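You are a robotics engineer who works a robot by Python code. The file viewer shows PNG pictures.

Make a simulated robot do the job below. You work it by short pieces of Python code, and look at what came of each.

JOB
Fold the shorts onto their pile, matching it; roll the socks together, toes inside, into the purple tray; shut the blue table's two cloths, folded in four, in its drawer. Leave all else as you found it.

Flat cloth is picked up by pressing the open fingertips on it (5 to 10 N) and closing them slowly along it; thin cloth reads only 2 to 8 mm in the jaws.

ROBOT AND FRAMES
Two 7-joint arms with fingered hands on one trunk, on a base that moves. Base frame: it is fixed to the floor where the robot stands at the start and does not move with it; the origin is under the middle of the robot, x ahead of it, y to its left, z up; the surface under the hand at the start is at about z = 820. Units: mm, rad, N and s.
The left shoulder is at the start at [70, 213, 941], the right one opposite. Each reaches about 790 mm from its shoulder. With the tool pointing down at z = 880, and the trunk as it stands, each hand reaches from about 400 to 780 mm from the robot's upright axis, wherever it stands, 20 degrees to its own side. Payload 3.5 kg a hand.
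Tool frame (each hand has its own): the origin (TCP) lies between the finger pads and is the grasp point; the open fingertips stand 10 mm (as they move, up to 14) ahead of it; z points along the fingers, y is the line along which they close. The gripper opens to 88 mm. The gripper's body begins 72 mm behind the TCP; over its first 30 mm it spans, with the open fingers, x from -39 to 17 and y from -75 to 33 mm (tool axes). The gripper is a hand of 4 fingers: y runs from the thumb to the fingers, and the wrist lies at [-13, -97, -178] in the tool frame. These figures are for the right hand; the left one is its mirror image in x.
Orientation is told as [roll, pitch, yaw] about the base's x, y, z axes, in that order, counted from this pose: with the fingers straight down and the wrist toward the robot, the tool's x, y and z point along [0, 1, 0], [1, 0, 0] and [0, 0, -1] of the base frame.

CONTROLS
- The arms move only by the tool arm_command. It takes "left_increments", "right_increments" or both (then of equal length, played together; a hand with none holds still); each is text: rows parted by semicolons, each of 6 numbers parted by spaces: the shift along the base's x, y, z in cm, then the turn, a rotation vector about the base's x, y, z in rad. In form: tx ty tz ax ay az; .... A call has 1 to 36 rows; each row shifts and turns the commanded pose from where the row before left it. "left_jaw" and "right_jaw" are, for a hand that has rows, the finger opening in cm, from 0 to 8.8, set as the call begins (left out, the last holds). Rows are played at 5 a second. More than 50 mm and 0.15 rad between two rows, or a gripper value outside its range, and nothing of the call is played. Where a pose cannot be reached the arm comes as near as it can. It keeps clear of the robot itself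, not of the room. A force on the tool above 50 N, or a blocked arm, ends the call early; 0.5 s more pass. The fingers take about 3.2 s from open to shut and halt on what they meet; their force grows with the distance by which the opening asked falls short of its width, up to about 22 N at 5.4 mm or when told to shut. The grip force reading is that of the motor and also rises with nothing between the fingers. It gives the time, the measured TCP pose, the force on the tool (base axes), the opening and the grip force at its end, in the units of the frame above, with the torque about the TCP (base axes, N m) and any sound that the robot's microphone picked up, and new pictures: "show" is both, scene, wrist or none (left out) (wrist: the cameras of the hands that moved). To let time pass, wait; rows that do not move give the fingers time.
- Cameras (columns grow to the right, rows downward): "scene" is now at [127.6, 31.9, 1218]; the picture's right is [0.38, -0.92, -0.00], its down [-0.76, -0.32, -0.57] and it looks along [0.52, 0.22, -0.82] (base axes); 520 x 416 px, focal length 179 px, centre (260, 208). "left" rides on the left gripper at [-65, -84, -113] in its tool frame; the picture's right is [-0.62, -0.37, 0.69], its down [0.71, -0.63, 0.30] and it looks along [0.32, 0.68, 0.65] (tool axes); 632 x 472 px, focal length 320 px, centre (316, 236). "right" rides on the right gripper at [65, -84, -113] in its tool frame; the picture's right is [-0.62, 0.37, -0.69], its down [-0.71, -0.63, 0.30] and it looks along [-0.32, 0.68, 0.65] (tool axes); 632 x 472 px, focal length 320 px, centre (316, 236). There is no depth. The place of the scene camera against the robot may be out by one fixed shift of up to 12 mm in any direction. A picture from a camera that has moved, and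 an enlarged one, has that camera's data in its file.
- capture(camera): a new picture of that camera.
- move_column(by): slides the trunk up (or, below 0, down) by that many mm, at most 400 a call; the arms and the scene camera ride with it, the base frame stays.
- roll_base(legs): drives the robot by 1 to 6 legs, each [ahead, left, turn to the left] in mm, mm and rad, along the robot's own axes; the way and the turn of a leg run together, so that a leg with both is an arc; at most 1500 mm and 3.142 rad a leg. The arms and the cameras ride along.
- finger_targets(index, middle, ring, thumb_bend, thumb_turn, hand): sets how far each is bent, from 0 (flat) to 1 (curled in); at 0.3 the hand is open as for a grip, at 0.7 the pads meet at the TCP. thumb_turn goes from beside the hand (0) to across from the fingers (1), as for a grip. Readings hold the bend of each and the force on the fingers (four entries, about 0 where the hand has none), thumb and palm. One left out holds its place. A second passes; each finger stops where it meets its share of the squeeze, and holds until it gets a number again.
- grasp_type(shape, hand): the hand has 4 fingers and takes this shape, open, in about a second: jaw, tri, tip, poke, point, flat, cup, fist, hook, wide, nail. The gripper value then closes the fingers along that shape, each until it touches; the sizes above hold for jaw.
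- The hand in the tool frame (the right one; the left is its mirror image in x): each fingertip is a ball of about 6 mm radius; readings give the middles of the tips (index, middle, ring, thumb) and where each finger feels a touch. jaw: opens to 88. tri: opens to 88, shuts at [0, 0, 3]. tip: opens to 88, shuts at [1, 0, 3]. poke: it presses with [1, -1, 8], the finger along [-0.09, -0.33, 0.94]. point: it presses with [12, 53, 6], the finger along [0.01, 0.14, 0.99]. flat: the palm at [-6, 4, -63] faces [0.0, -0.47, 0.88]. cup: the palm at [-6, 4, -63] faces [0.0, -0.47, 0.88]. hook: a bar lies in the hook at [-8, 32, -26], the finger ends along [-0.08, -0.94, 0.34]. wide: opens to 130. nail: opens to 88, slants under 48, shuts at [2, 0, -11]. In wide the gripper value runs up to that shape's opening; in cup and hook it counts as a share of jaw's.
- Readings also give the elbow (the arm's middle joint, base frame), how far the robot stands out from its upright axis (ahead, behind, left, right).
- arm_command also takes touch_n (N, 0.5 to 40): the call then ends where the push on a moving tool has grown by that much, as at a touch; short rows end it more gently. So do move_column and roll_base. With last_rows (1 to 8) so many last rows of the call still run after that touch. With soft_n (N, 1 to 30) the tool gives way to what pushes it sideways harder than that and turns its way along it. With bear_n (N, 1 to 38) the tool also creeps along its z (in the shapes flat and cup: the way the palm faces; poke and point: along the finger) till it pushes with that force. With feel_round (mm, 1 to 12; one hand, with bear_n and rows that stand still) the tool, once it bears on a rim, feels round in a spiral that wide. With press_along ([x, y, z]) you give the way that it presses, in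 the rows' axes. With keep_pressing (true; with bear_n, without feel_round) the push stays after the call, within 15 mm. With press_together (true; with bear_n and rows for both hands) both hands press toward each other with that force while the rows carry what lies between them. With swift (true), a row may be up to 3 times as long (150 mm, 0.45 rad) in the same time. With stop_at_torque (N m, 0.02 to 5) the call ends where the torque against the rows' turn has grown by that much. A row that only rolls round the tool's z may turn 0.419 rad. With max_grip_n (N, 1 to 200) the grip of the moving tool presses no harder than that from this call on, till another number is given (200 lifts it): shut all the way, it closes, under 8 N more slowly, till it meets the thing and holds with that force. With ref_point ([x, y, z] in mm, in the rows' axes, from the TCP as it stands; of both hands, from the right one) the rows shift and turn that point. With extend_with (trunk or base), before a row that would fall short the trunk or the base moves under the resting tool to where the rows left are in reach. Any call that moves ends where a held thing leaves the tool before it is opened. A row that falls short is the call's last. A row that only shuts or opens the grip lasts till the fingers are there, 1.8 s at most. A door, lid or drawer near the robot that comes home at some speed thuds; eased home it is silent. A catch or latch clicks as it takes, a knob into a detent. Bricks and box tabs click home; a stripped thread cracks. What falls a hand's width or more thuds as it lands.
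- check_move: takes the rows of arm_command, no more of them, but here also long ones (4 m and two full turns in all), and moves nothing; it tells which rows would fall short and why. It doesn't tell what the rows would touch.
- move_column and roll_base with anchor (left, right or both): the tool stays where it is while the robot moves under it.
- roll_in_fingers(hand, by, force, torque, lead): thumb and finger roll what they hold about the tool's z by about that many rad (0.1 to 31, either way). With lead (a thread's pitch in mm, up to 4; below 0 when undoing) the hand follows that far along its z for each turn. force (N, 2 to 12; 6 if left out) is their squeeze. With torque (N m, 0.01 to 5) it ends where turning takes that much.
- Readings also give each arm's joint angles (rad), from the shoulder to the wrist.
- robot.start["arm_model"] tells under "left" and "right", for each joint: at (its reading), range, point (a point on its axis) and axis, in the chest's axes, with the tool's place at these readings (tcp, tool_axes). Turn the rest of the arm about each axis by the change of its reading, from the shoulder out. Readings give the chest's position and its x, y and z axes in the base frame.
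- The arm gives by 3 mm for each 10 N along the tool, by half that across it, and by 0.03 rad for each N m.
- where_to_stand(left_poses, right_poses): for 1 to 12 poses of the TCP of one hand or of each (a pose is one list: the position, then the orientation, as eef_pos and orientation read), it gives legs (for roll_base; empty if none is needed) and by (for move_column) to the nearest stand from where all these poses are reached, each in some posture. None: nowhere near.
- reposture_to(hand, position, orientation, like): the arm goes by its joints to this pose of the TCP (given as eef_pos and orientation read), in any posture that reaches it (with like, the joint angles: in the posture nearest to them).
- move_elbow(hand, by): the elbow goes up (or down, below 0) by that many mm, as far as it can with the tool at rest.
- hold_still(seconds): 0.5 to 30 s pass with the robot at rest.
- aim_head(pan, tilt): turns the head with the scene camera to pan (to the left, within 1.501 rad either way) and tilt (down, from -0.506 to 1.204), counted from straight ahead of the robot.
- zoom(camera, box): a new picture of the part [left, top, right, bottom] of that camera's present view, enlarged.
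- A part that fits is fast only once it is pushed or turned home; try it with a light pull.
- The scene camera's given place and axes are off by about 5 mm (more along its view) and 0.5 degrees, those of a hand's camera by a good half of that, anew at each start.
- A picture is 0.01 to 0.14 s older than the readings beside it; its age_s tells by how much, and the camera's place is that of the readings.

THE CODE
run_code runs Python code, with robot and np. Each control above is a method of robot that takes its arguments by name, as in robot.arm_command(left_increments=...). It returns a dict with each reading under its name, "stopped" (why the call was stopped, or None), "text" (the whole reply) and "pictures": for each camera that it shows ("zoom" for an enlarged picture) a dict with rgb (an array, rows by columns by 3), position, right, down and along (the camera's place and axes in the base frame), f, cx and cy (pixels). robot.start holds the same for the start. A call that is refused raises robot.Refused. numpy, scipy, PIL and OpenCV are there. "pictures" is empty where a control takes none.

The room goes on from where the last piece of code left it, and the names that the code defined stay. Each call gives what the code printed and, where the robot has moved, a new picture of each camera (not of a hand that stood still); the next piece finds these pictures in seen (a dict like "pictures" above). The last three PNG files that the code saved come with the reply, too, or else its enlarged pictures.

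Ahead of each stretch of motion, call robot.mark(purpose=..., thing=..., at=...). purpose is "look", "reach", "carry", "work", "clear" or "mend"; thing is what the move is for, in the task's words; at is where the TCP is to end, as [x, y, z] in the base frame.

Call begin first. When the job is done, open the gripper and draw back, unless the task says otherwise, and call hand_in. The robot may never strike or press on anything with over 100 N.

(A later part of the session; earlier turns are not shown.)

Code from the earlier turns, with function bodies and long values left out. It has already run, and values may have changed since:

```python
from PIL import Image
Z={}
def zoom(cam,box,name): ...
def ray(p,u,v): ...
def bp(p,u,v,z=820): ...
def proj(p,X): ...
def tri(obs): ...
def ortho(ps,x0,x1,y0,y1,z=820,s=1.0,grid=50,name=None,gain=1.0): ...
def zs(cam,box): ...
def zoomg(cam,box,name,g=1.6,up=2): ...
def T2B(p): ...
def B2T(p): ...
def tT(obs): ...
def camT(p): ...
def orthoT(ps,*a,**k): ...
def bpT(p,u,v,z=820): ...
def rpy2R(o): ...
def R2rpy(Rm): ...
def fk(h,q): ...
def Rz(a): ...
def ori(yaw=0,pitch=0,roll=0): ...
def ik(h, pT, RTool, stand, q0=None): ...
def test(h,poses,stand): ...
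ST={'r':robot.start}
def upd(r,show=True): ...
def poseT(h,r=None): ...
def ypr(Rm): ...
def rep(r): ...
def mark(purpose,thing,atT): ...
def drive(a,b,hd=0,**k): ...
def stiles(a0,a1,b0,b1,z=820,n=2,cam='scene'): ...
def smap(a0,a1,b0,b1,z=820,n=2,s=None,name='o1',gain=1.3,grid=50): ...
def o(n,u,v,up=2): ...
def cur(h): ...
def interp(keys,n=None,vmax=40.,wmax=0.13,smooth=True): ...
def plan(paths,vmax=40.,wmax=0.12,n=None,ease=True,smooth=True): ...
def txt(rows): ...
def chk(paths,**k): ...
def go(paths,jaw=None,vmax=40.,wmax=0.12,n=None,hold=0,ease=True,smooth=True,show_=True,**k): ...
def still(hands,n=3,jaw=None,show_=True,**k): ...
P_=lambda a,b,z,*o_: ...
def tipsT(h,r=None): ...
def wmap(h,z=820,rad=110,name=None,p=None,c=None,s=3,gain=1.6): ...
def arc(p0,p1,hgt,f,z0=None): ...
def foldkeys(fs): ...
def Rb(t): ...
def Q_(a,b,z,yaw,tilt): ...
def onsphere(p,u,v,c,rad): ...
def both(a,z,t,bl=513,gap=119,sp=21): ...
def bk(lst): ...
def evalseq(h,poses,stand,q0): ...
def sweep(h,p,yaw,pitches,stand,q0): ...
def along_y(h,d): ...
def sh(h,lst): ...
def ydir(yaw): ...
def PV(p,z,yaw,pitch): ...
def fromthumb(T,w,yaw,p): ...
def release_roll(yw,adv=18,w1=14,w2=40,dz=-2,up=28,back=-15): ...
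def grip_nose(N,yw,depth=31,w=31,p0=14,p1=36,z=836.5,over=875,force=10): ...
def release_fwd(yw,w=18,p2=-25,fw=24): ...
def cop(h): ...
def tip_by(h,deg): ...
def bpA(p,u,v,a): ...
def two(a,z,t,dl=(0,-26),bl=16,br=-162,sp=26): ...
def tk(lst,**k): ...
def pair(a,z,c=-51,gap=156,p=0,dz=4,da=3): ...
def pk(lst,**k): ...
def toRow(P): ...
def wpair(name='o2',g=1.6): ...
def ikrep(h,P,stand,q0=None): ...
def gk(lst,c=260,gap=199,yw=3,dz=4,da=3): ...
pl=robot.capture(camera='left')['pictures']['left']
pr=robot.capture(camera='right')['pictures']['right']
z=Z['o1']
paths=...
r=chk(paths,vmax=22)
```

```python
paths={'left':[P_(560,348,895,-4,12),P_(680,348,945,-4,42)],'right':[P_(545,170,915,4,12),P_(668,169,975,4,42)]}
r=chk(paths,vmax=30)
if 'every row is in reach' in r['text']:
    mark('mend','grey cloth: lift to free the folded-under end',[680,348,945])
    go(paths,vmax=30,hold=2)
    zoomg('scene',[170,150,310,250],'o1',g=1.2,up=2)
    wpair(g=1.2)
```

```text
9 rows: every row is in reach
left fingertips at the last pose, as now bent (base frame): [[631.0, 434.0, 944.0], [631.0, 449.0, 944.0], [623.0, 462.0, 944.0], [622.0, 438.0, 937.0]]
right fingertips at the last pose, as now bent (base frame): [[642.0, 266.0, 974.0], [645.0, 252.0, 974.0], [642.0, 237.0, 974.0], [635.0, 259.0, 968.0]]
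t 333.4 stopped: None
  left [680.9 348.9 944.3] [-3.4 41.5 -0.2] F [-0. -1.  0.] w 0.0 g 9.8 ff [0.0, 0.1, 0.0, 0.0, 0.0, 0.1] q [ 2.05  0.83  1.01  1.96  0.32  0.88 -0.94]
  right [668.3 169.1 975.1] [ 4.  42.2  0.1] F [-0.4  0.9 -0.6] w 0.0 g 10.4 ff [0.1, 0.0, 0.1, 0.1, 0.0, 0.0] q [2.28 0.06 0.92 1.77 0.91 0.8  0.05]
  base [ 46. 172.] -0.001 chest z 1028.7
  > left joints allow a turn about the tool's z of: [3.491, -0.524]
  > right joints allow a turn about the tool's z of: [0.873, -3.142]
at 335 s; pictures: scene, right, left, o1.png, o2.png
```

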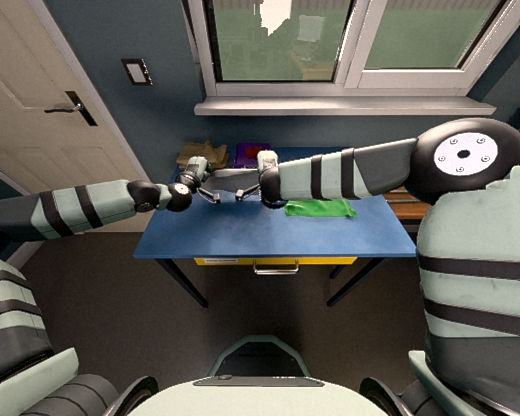

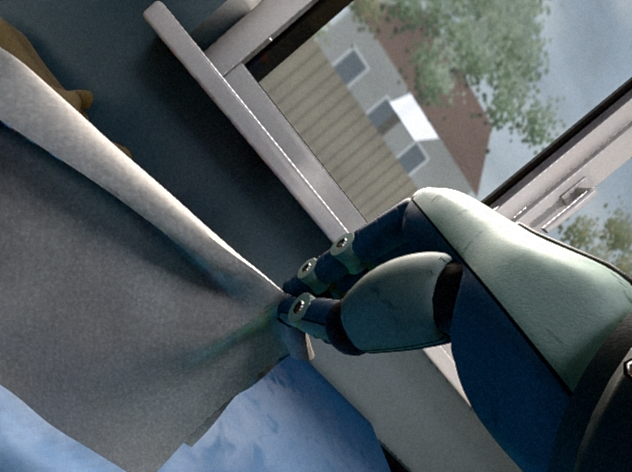

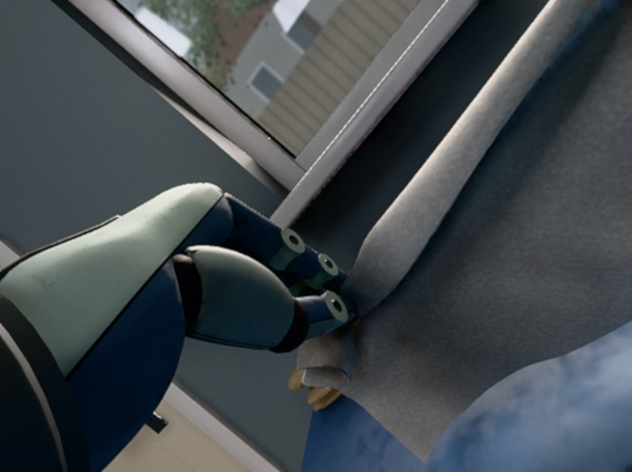

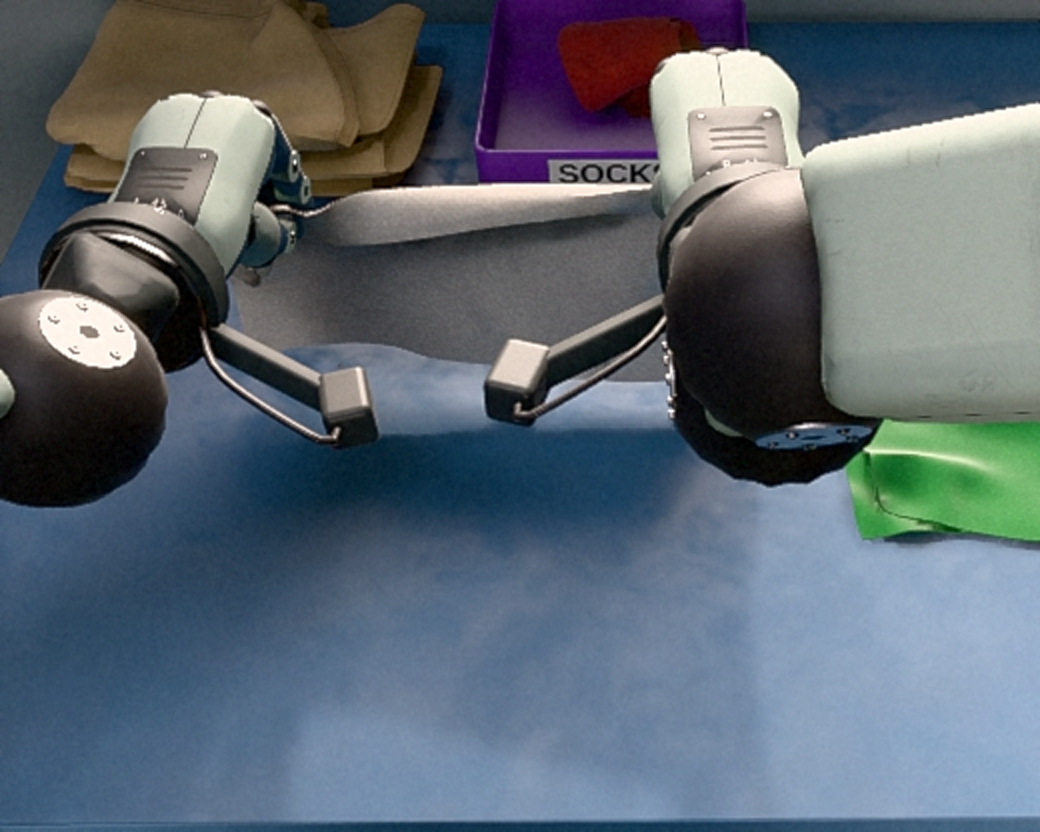

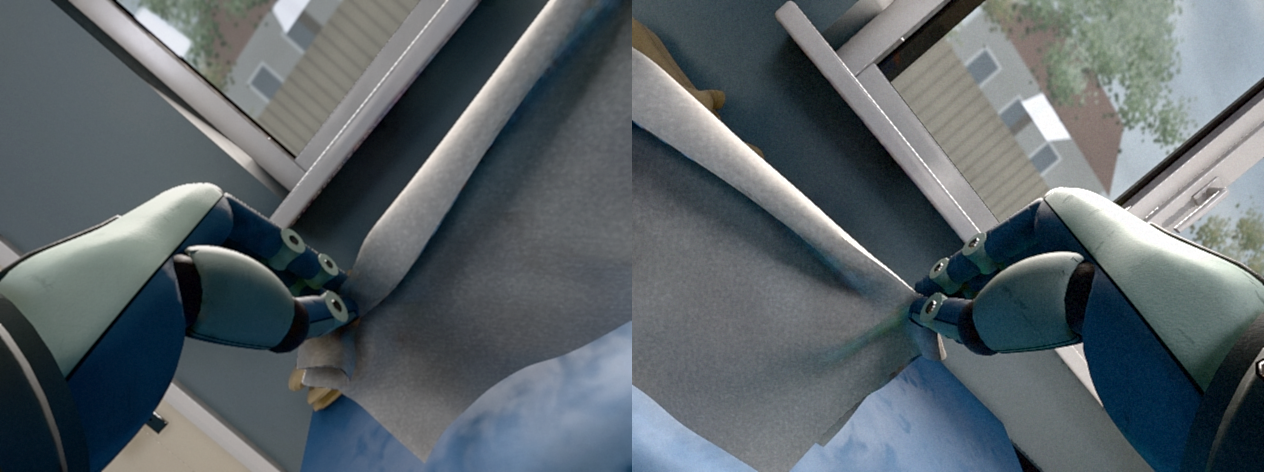

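```python
pl=robot.capture(camera='left')['pictures']['left']; pr=robot.capture(camera='right')['pictures']['right']
z=Z['o1']
def projT(p,PT):
    d=T2B(PT)-np.array(p['position']); w=d@np.array(p['along'])
    return np.array([p['cx']+p['f']*(d@np.array(p['right']))/w,p['cy']+p['f']*(d@np.array(p['down']))/w])
def polyd(q,poly):
    poly=np.array(poly,float); best=1e9
    for a,b in zip(poly[:-1],poly[1:]):
        t=np.clip((q-a)@(b-a)/((b-a)@(b-a)),0,1); best=min(best,np.linalg.norm(a+t*(b-a)-q))
    return best
eL=[(425,463),(445,431),(470,404),(495,383),(525,367),(560,357),(595,338),(632,321)]
eR=[(0,385),(30,403),(60,428),(95,452),(125,471),(150,488)]
for u,v in[(246,352),(280,349),(320,345),(370,343),(420,356),(470,364),(560,376),(610,381),(660,381)]:
    out=[]
    for p,e in((pl,eL),(pr,eR)):
        c=[(polyd(projT(p,bpA(z,u/2,v/2,a)),e),a) for a in np.arange(630,760,1.)]
        d,a=min(c); out.append((np.round(bpA(z,u/2,v/2,a)),round(d,1)))
    print((u,v),out)
```

```text
(246, 352) [(array([693., 395., 835.]), np.float64(2.9)), (array([759., 424., 772.]), np.float64(367.9))]
(280, 349) [(array([657., 363., 871.]), np.float64(0.3)), (array([759., 403., 775.]), np.float64(317.5))]
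(320, 345) [(array([641., 337., 889.]), np.float64(0.2)), (array([759., 379., 778.]), np.float64(263.6))]
(370, 343) [(array([648., 316., 884.]), np.float64(0.2)), (array([758., 349., 780.]), np.float64(202.9))]
(420, 356) [(array([637., 290., 886.]), np.float64(0.0)), (array([758., 321., 770.]), np.float64(150.5))]
(470, 364) [(array([672., 275., 847.]), np.float64(10.5)), (array([758., 292., 763.]), np.float64(99.9))]
(560, 376) [(array([759., 240., 752.]), np.float64(45.6)), (array([740., 237., 771.]), np.float64(16.8))]
(610, 381) [(array([759., 210., 748.]), np.float64(98.8)), (array([759., 210., 748.]), np.float64(11.2))]
(660, 381) [(array([759., 179., 748.]), np.float64(158.4)), (array([759., 179., 748.]), np.float64(8.4))]
at 335 s; pictures: none, as the robot has not moved
```

```python
paths={'left':[P_(660,349,923,-4,42),P_(580,349,893,-4,36)],'right':[P_(645,170,962,4,42),P_(562,170,928,4,36)]}
r=chk(paths,vmax=36)
if 'every row is in reach' in r['text']:
    mark('carry','grey cloth: lay it down folded in half',[524,348,836])
    go(paths,vmax=36)
    zoomg('scene',[170,170,310,270],'o1',g=1.2,up=2)
    wpair(g=1.2)
```

```text
4 rows: every row is in reach
left fingertips at the last pose, as now bent (base frame): [[531.0, 420.0, 892.0], [531.0, 435.0, 892.0], [524.0, 448.0, 893.0], [521.0, 424.0, 886.0]]
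right fingertips at the last pose, as now bent (base frame): [[535.0, 252.0, 927.0], [540.0, 238.0, 927.0], [536.0, 223.0, 927.0], [529.0, 245.0, 922.0]]
t 336.5 stopped: None
  left [579.7 348.8 893.8] [-4.1 36.4 -0.2] F [-0.2 -0.5  0.2] w 0.0 g 10.0 ff [0.0, 0.1, 0.0, 0.0, 0.0, 0.2] q [ 2.04  0.96  0.99  2.33  0.49  1.08 -0.8 ]
  right [561.  171.  928.6] [ 3.8 36.  -0. ] F [ 0.1  0.1 -0.3] w 0.0 g 9.9 ff [0.0, 0.0, 0.1, 0.0, 0.0, 0.0] q [ 2.4  -0.13  0.94  2.14  1.27  0.71  0.7 ]
  base [ 46. 172.] -0.001 chest z 1028.9
  > left joints allow a turn about the tool's z of: [0.0, 0.0]
  > right joints allow a turn about the tool's z of: [0.349, -0.175]
at 337 s; pictures: scene, right, left, o1.png, o2.png
```

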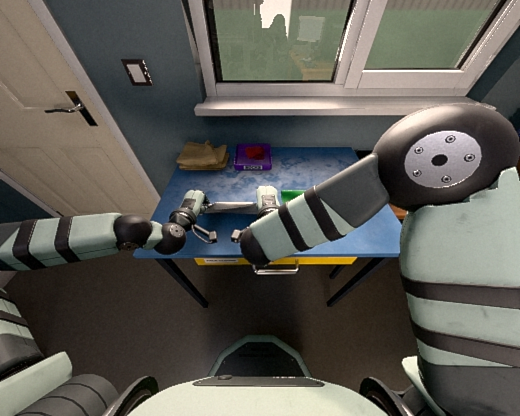

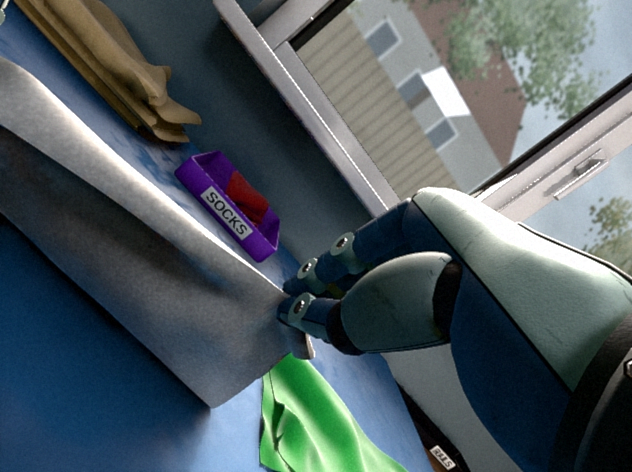

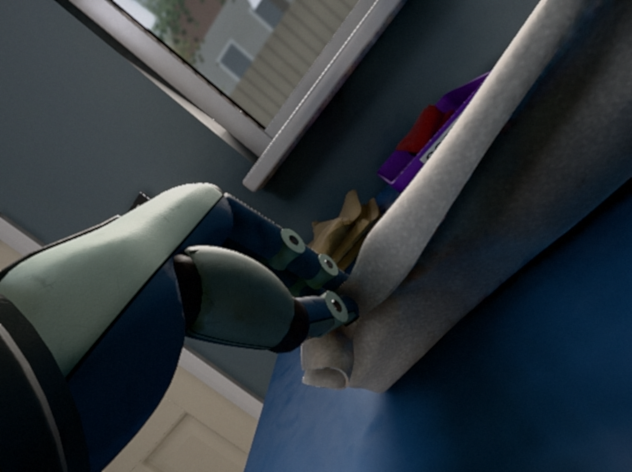

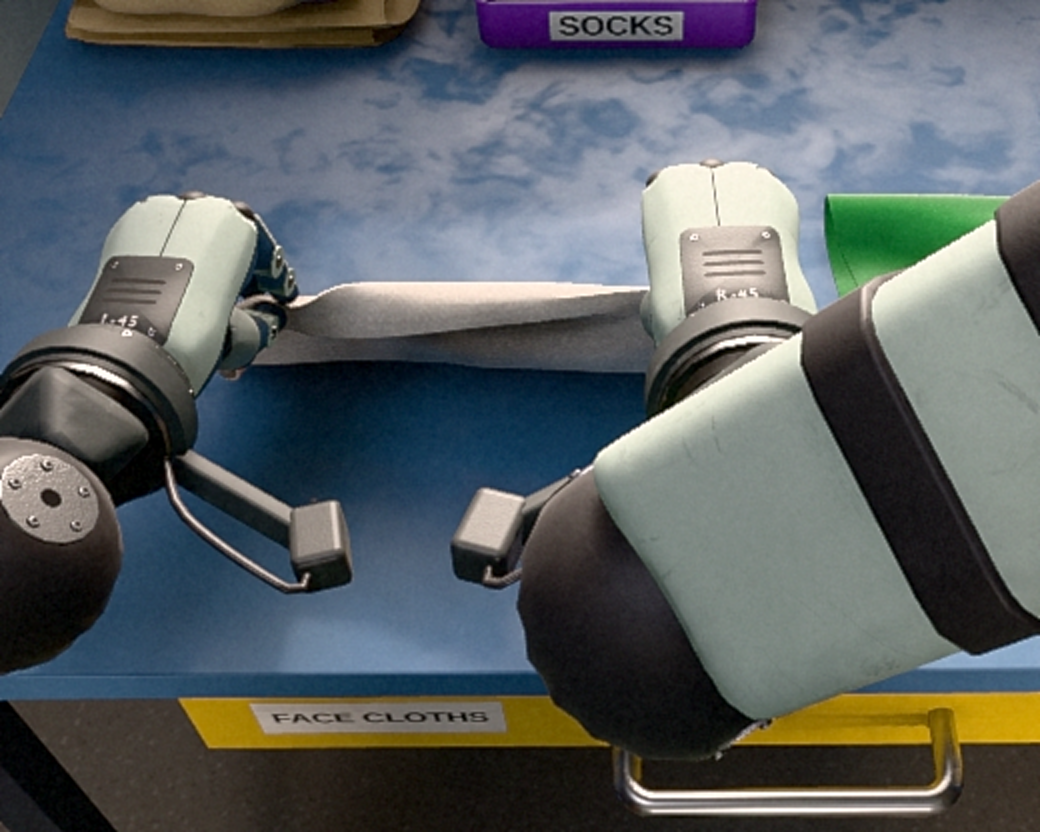

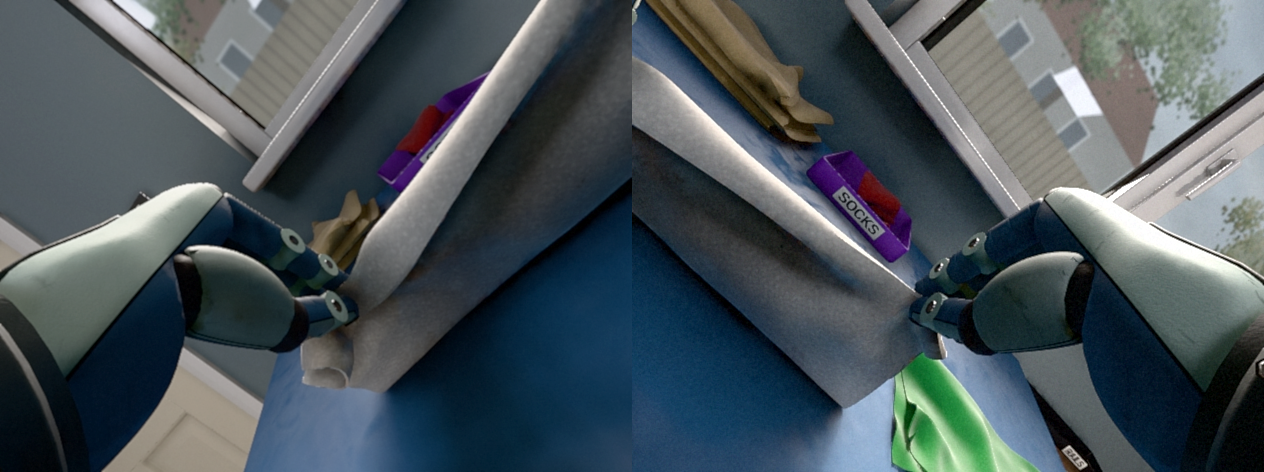

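```python
paths={'left':[P_(546,349,860,-4,18),P_(522,349,836,-4,0)],'right':[P_(520,171,878,4,18),P_(493,171,843,4,0)]}
r=chk(paths,vmax=22)
if 'every row is in reach' in r['text']:
    go(paths,vmax=22)
    smap(440,700,90,430,name='o1',gain=1.0)
    a=wmap('left',z=822,rad=100,s=3,gain=1.0,c=(570,320)); b=wmap('right',z=826,rad=100,s=3,gain=0.9,c=(570,200))
    Image.fromarray(np.concatenate([a,b],1)).save('o2.png')
```

```text
7 rows: every row is in reach
left fingertips at the last pose, as now bent (base frame): [[472.0, 412.0, 831.0], [472.0, 427.0, 831.0], [466.0, 440.0, 835.0], [461.0, 416.0, 832.0]]
right fingertips at the last pose, as now bent (base frame): [[467.0, 242.0, 840.0], [471.0, 228.0, 839.0], [469.0, 214.0, 843.0], [459.0, 235.0, 840.0]]
t 339.3 stopped: None
  left [522.9 348.1 835.1] [-3.8 -0.   0.1] F [-0.  -0.2  0.8] w 0.0 g 10.1 ff [0.0, 0.0, 0.0, 0.0, 0.1, 0.1] q [ 2.13  0.76  1.08  2.2   1.1   0.36 -0.27]
  right [494.4 169.2 842.4] [ 4.1 -0.   0.2] F [-0.1 -0.1  0. ] w 0.0 g 9.9 ff [0.1, 0.0, 0.1, 0.0, 0.0, 0.1] q [2.29 0.07 1.03 2.08 1.02 0.2  0.3 ]
  base [ 46. 172.] -0.001 chest z 1028.8
  > left joints allow a turn about the tool's z of: [3.665, -2.618]
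  > right joints allow a turn about the tool's z of: [0.873, -3.316]
at 339 s; pictures: scene, right, left, o1.png, o2.png
```

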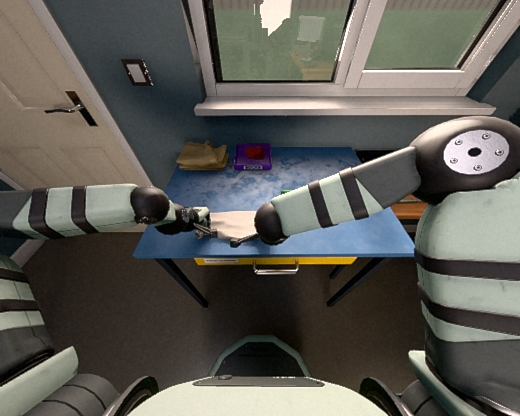

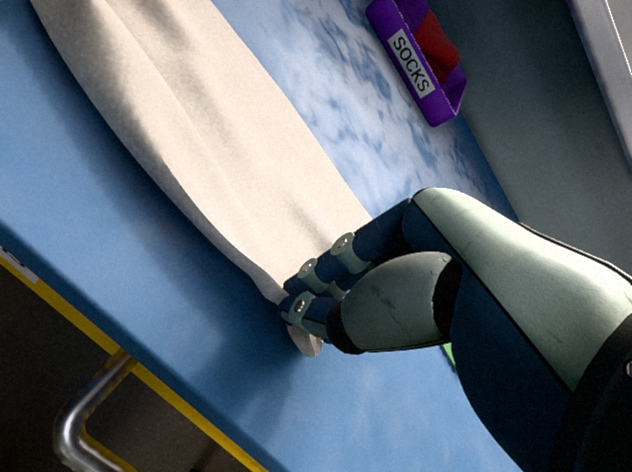

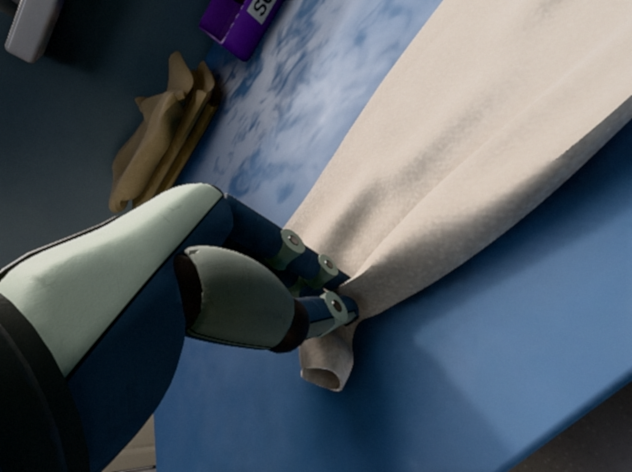

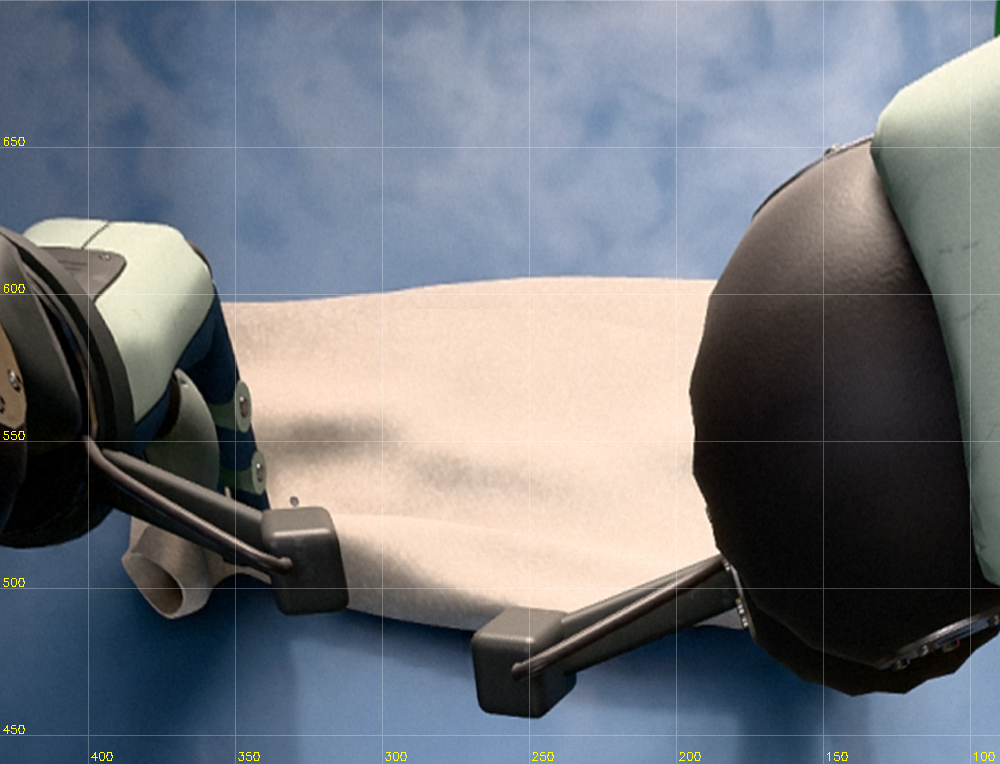

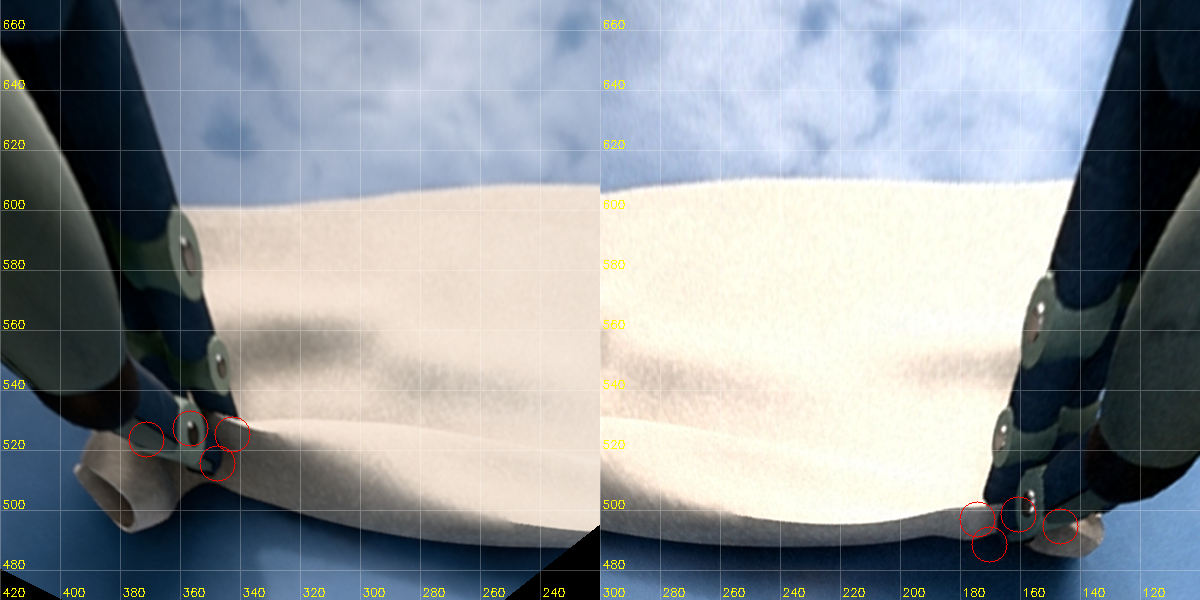

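```python
mark('clear','grey cloth: let go',[505,348,880])
go({'left':[P_(506,349,831.5,-4,0)],'right':[P_(486,169,842,4,0)]},jaw={'left':34,'right':26},n=7,ease=False,hold=1)
wpair(g=0.9)
```

```text
t 341.5 stopped: None
  left [506.  350.1 831.4] [-4.4 -0.   0.1] F [ 0.2 -0.2  0.3] w 33.9 g 0.1 ff [0.1, 0.0, 0.0, 0.0, 0.0, 0.1] q [ 2.14  0.79  1.06  2.27  1.11  0.39 -0.24]
  right [485.6 169.2 841.8] [ 3.6 -0.1  0.2] F [-0.1 -0.7  0. ] w 26.0 g 0.0 ff [0.0, 0.0, 0.0, 0.0, 0.0, 0.0] q [2.3  0.06 1.04 2.1  1.03 0.2  0.35]
  base [ 46. 172.] -0.001 chest z 1028.8
  > left joints allow a turn about the tool's z of: [3.491, -3.84]
  > right joints allow a turn about the tool's z of: [0.873, -3.316]
at 342 s; pictures: scene, right, left, o2.png
```

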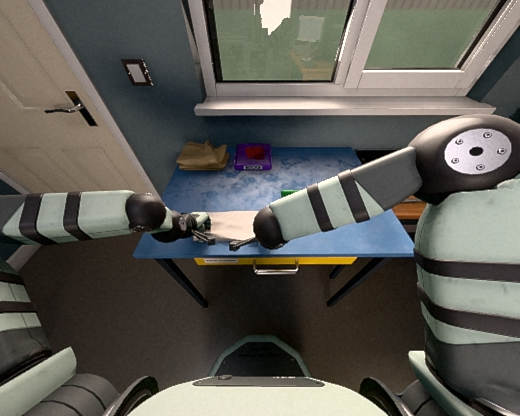

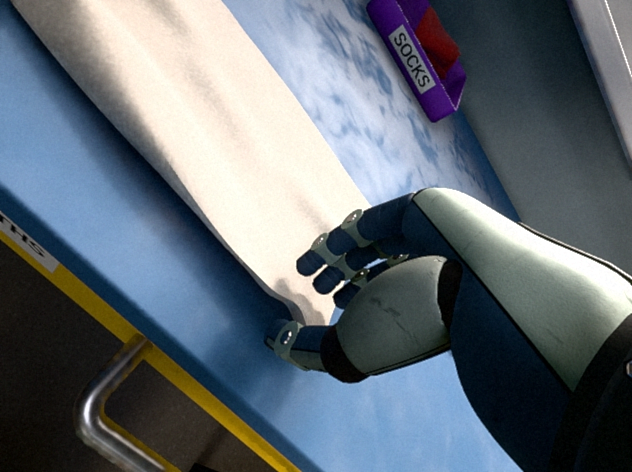

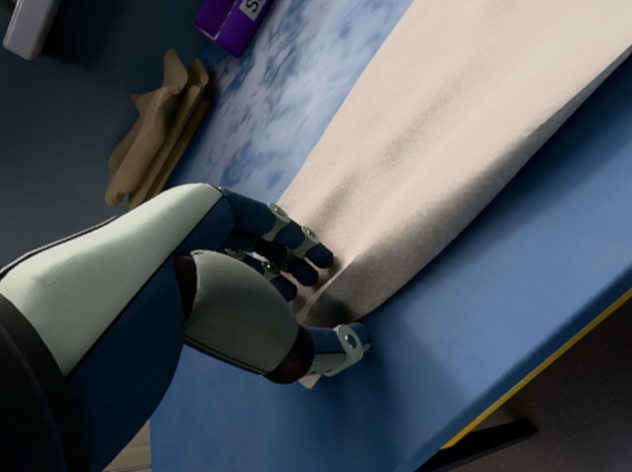

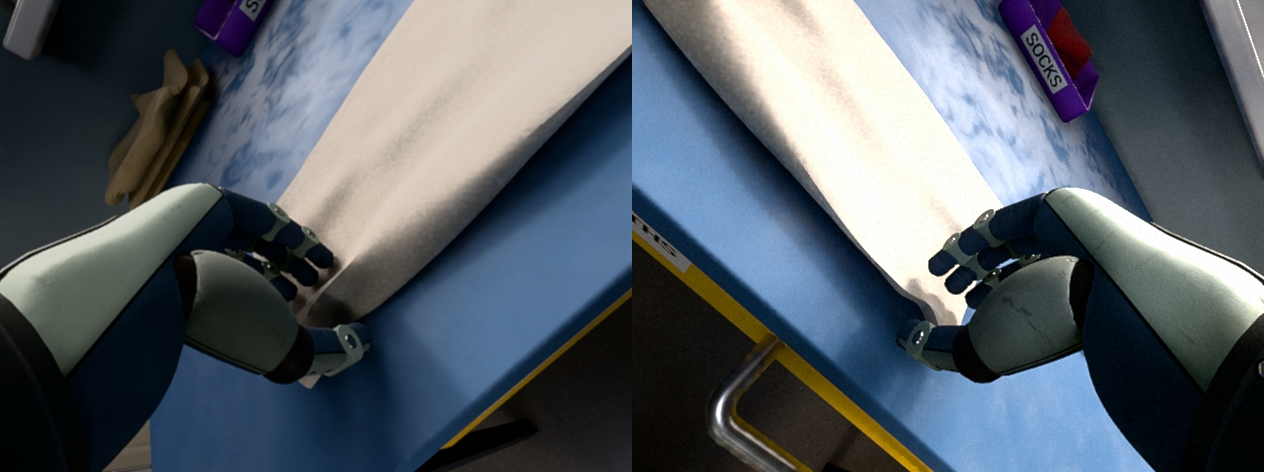

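```python
paths={'left':[P_(508,351,865,-4,0),P_(515,385,900,-4,10),P_(520,430,920,-4,20)],'right':[P_(490,167,875,4,0),P_(575,70,905,45,0),P_(650,-41,885,90,0)]}
r=chk(paths)
if 'every row is in reach' in r['text']:
    mark('reach','green cloth: middle of the strip',[650,-41,885])
    go(paths,jaw={'right':70})
    smap(440,760,-220,440,name='o1',gain=1.0,n=3)
    wmap('right',z=827,rad=150,s=3,gain=1.1,c=(650,-41),name='o2')
```

```text
15 rows: every row is in reach
left fingertips at the last pose, as now bent (base frame): [[478.0, 494.0, 925.0], [477.0, 508.0, 925.0], [476.0, 522.0, 929.0], [433.0, 496.0, 910.0]]
right fingertips at the last pose, as now bent (base frame): [[642.0, 68.0, 882.0], [656.0, 70.0, 882.0], [670.0, 72.0, 885.0], [652.0, 30.0, 882.0]]
t 345.0 stopped: None
  left [520.  429.6 919.8] [-3.8 19.7 -0.2] F [-0.2 -0.4  0.2] w 33.9 g 0.1 ff [0.0, 0.1, 0.0, 0.0, 0.0, 0.1] q [ 2.35  1.25  1.1   2.41  1.08  0.5  -0.58]
  right [650.4 -41.2 884.7] [90.5  0.1  0.1] F [-1.2 -0.3  0.1] w 70.7 g 0.1 ff [0.1, 0.0, 0.0, 0.0, 0.0, 0.1] q [ 2.01  0.42  0.6   0.86  0.24 -1.3  -1.88]
  base [ 46. 172.] -0.001 chest z 1028.4
  > left joints allow a turn about the tool's z of: [3.316, -4.014]
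  > right joints allow a turn about the tool's z of: [2.967, -0.349]
at 345 s; pictures: scene, right, left, o1.png, o2.png
```

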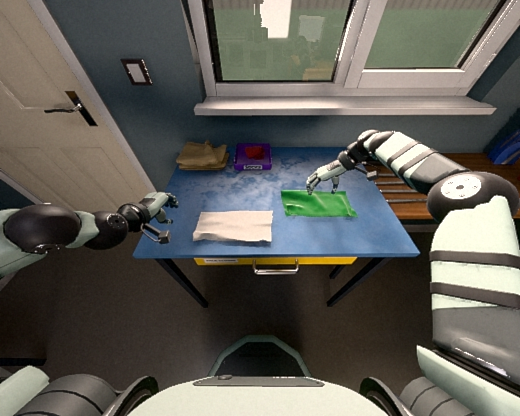

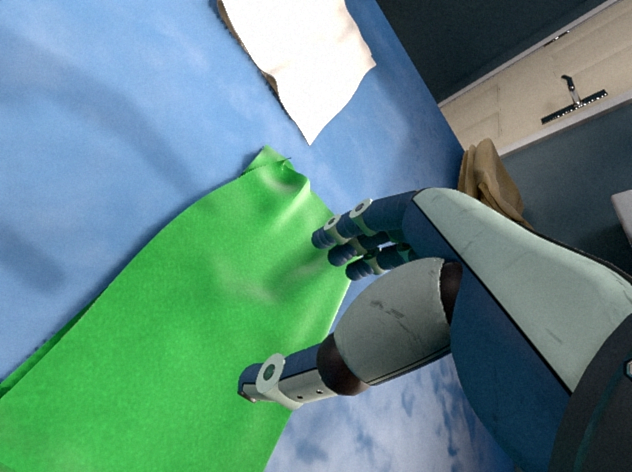

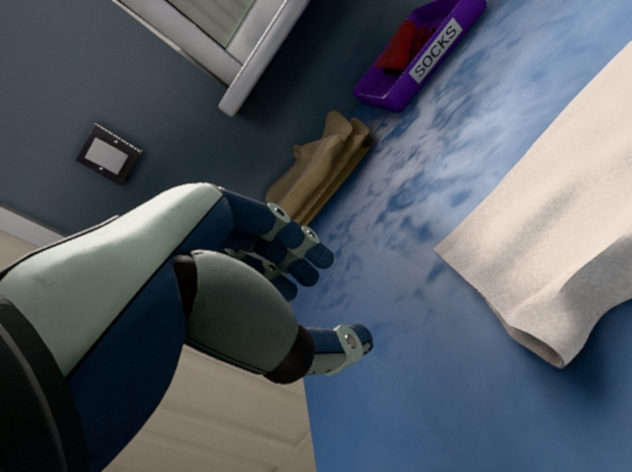

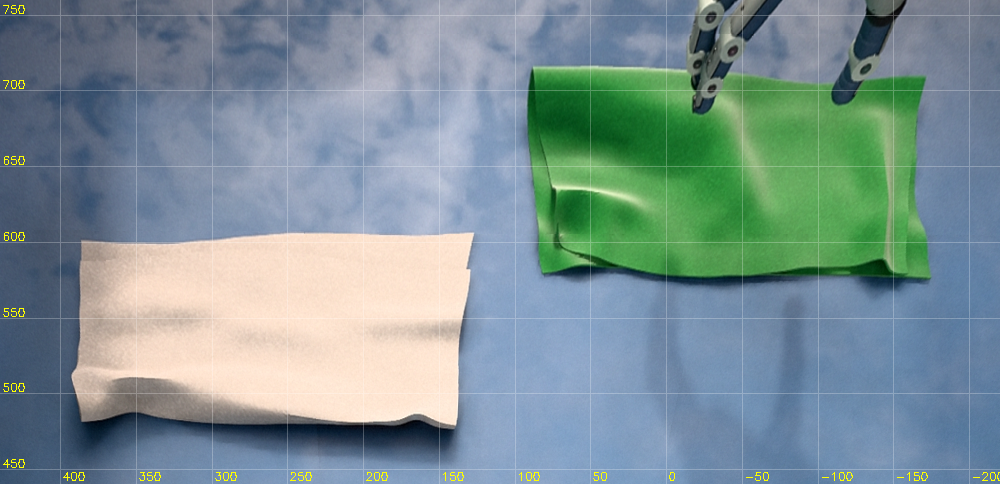

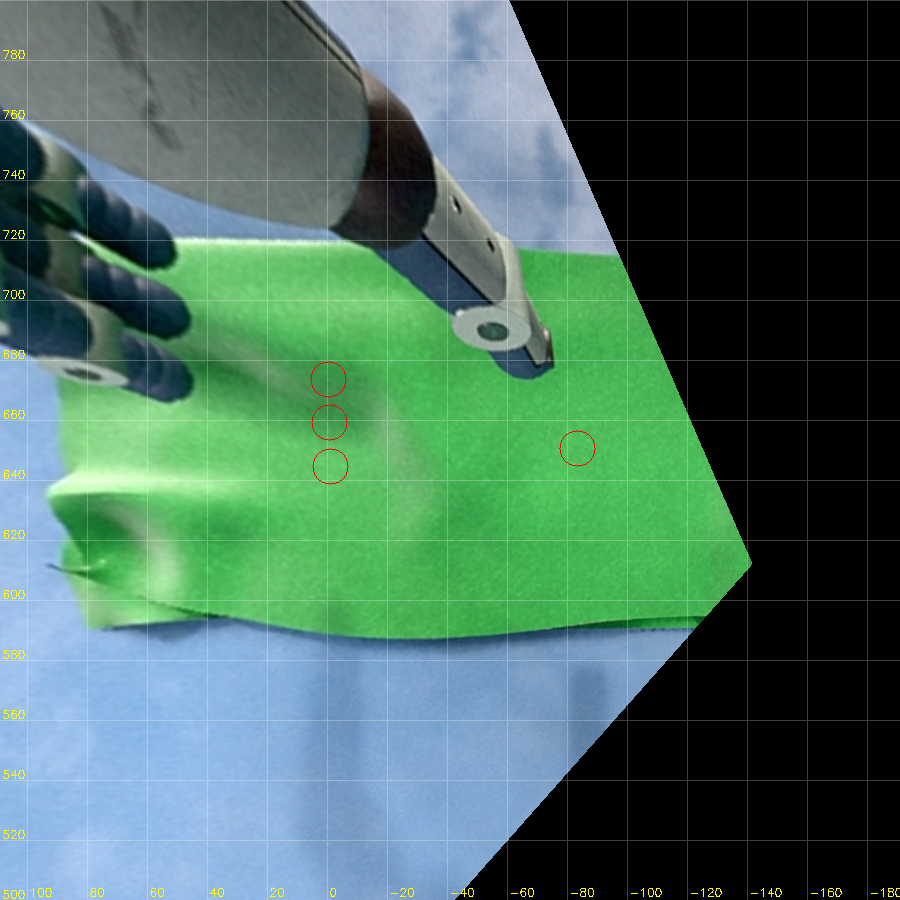

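```python
zoomg('scene',[186,200,282,250],'o1',g=0.55,up=2)
mark('reach','green cloth: middle of the strip',[648,-42,835])
go({'right':[P_(648,-42,838,90,0)]},jaw={'right':62},vmax=15,show_=False)
still(['right'],n=4,bear_n=7,show_=False)
mark('work','green cloth: second fold',[648,-42,834])
r=still(['right'],n=13,jaw={'right':0},bear_n=7,max_grip_n=12)
print([l for l in ST['r']['text'].split('\n') if l.startswith('right_') and ('finger' in l or 'touch' in l or 'bend' in l)])
smap(520,780,-220,130,name='o2',gain=1.1,n=2);
```

```text
t 351.5 stopped: None
  left [519.8 429.9 919.8] [-3.8 19.7 -0.2] F [ 0.1 -0.4  0.2] w 33.9 g 0.0 ff [0.0, 0.0, 0.0, 0.0, 0.1, 0.1] q [ 2.35  1.25  1.1   2.4   1.07  0.5  -0.58]
  right [647.9 -40.4 832.8] [90.   0.2 -0.6] F [-0.7  1.5  7.3] w 6.5 g 11.7 ff [0.1, 0.1, 0.0, 0.0, 0.0, 0.0] q [ 1.93  0.45  0.61  0.92  0.19 -1.18 -1.89]
  base [ 46. 172.] -0.001 chest z 1028.4
  > right joints allow a turn about the tool's z of: [2.967, -0.349]
['right_bend: [0.7, 0.69, 0.71, 0.67, 1.0]', 'right_finger forces: [0.1, 0.1, 0.0, 0.0, 0.0, 0.0]', 'right_fingertips: [[5.2, 6.8, 2.9], [-9.1, 7.0, 3.3], [-23.2, 2.5, 0.4], [0.7, -5.5, 0.8]]']
at 352 s; pictures: scene, right, o1.png, o2.png
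```

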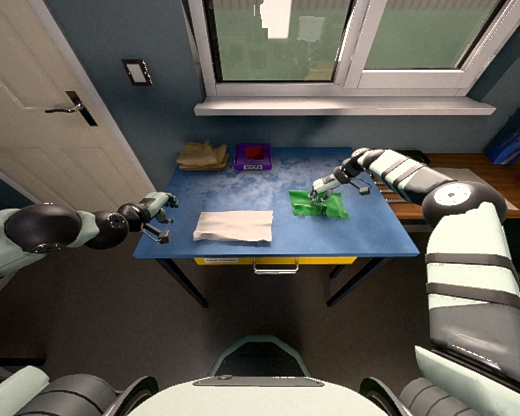

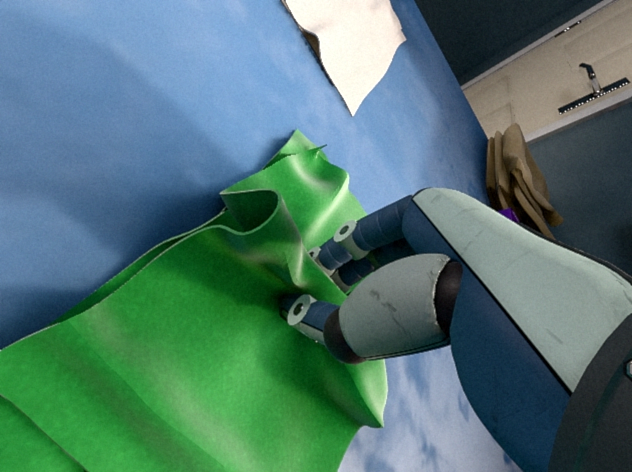

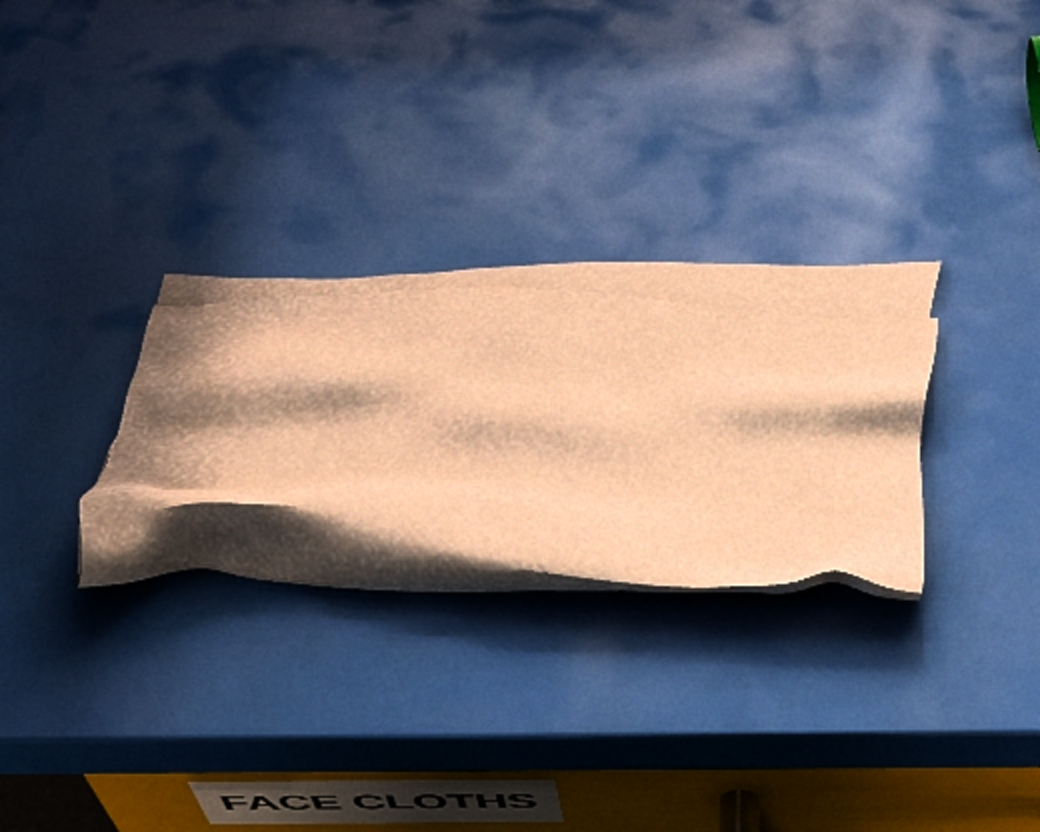

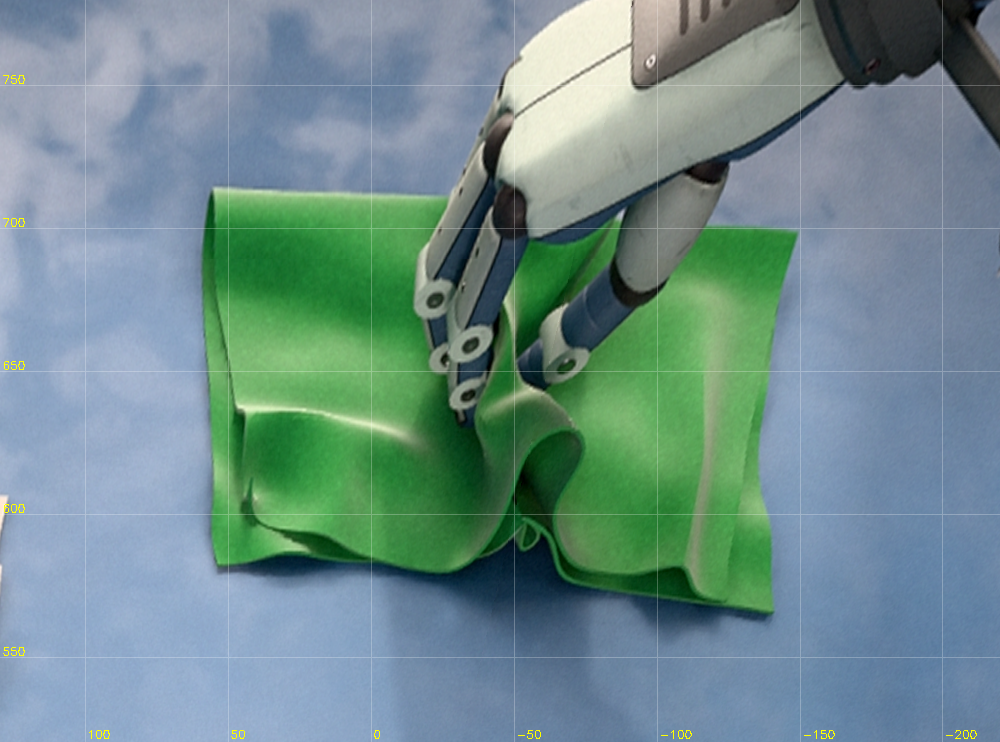

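```python
paths={'right':[P_(648,-41,900,90,0),P_(630,-41,975,90,0)]}
r=chk(paths,vmax=25)
if 'every row is in reach' in r['text']:
    mark('work','green cloth: second fold',[630,-41,975])
    go(paths,vmax=25,hold=2)
    zoomg('scene',[290,140,380,212],'o1',g=1.3,up=2)
```

```text
7 rows: every row is in reach
right fingertips at the last pose, as now bent (base frame): [[624.0, 52.0, 968.0], [637.0, 53.0, 968.0], [652.0, 51.0, 970.0], [629.0, 39.0, 970.0]]
t 353.7 stopped: None
  left [520.3 429.4 919.7] [-3.8 19.6 -0.2] F [ 0.1 -0.4  0.2] w 33.9 g 0.1 ff [0.0, 0.0, 0.0, 0.0, 0.0, 0.0] q [ 2.35  1.25  1.1   2.41  1.08  0.5  -0.58]
  right [630.  -42.5 971. ] [89.6 -0.4  0.5] F [-0.7  0.1  0. ] w 5.1 g 11.6 ff [0.0, 0.0, 0.0, 0.0, 0.1, 0.0] q [ 2.22  0.43  0.55  0.94  0.25 -1.39 -1.77]
  base [ 46. 172.] -0.001 chest z 1028.3
  > right joints allow a turn about the tool's z of: [2.967, -0.524]
at 354 s; pictures: scene, right, o1.png
```

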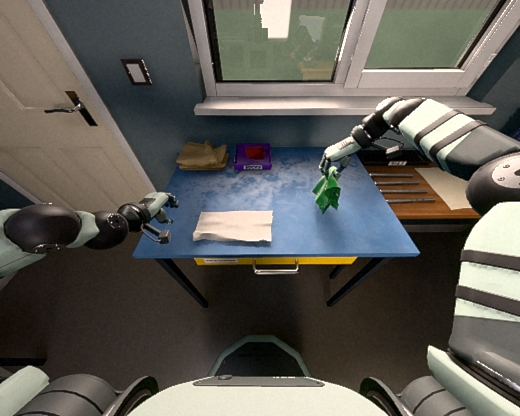

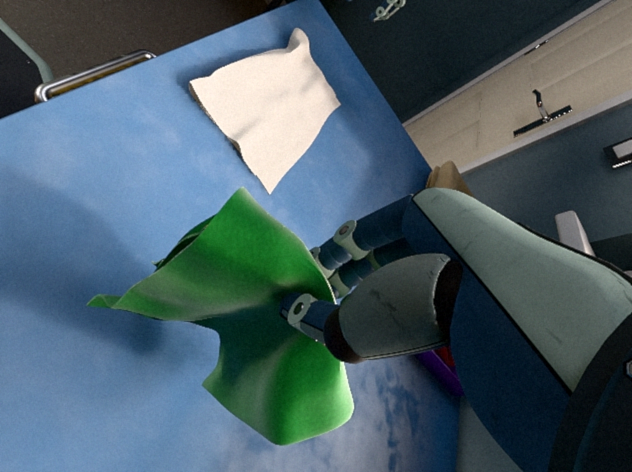

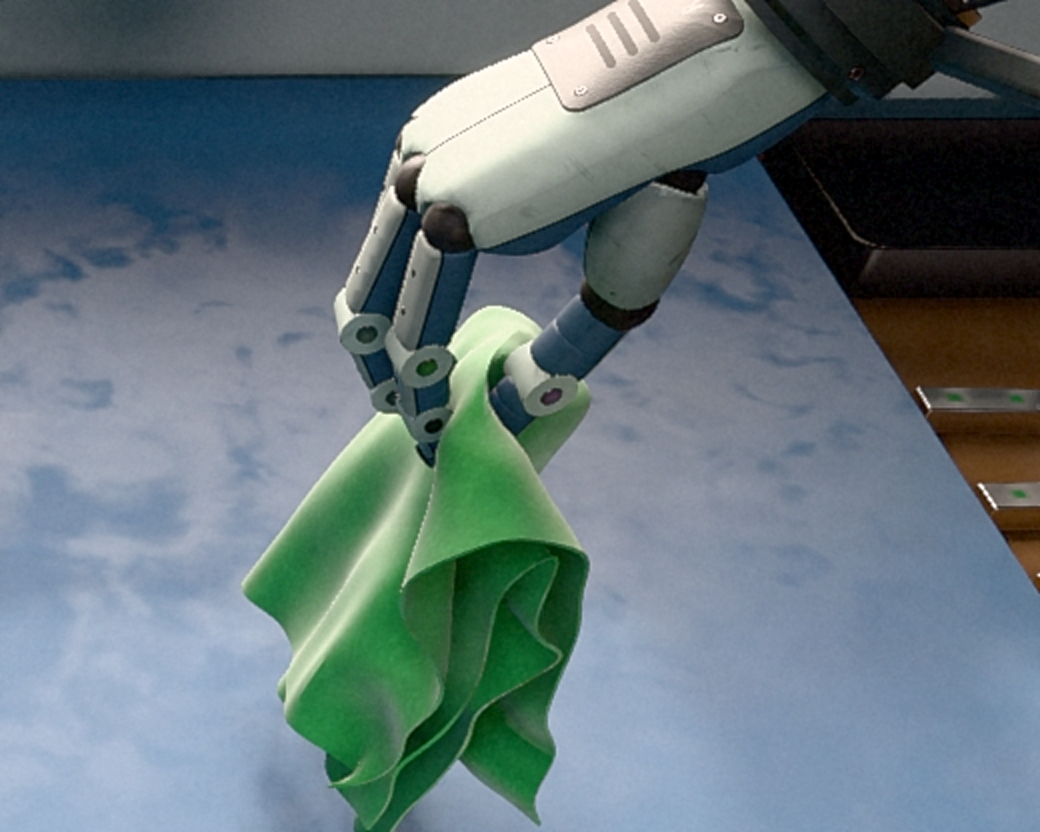

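```python
zoomg('scene',[245,250,307,285],'o1',g=1.5,up=2)
zoomg('right',[20,30,180,120],'o2',g=1.5,up=1.6)
print(Z['o1']['rgb'].shape,Z['o2']['rgb'].shape, camT(Z['o1']) if 'camT' in globals() else '')
```

```text
(416, 520, 3) (472, 632, 3) {'position': array([ 186.51014229,  174.74388923, 1315.4       ]), 'right': array([-1.76986240e-03, -9.99999734e-01,  4.00000000e-04]), 'down': array([-0.75290544,  0.00112806, -0.6582    ]), 'along': array([ 0.65813968, -0.0015016 , -0.7529    ]), 'f': 1498.5, 'cx': 125.8, 'cy': -291.0, 'age_s': 0.036, 'rgb': array([[[  1,  23,  44],
        [  1,  24,  47],
        [  4,  29,  50],
        ...,
        [132, 156, 192],
        [131, 158, 192],
        [128, 157, 190]],

       [[  8,  33,  52],
        [ 10,  33,  56],
        [ 11,  34,  56],
        ...,
        [128, 157, 190],
        [128, 156, 188],
        [128, 156, 189]],

       [[ 16,  40,  60],
        [ 16,  40,  60],
        [ 13,  37,  59],
        ...,
        [128, 158, 190],
        [126, 155, 188],
        [125, 154, 186]],

       ...,

       [[ 20,  16,  13],
        [ 21,  16,  14],
        [ 19,  16,  14],
        ...,
        [ 48,  40,  32],
        [ 48,  39,  32],
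        [ 50,  42,  35]],

       [[ 20,  18,  13],
        [ 21,  17,  14],
        [ 20,  16,  13],
        ...,
        [ 50,  41,  33],
        [ 47,  40,  32],
        [ 48,  40,  34]],

       [[ 19,  15,  13],
        [ 18,  14,  12],
        [ 20,  16,  13],
        ...,
        [ 55,  44,  36],
        [ 53,  43,  34],
        [ 49,  40,  31]]], shape=(416, 520, 3), dtype=uint8)}
at 354 s; pictures: o1.png, o2.png
```

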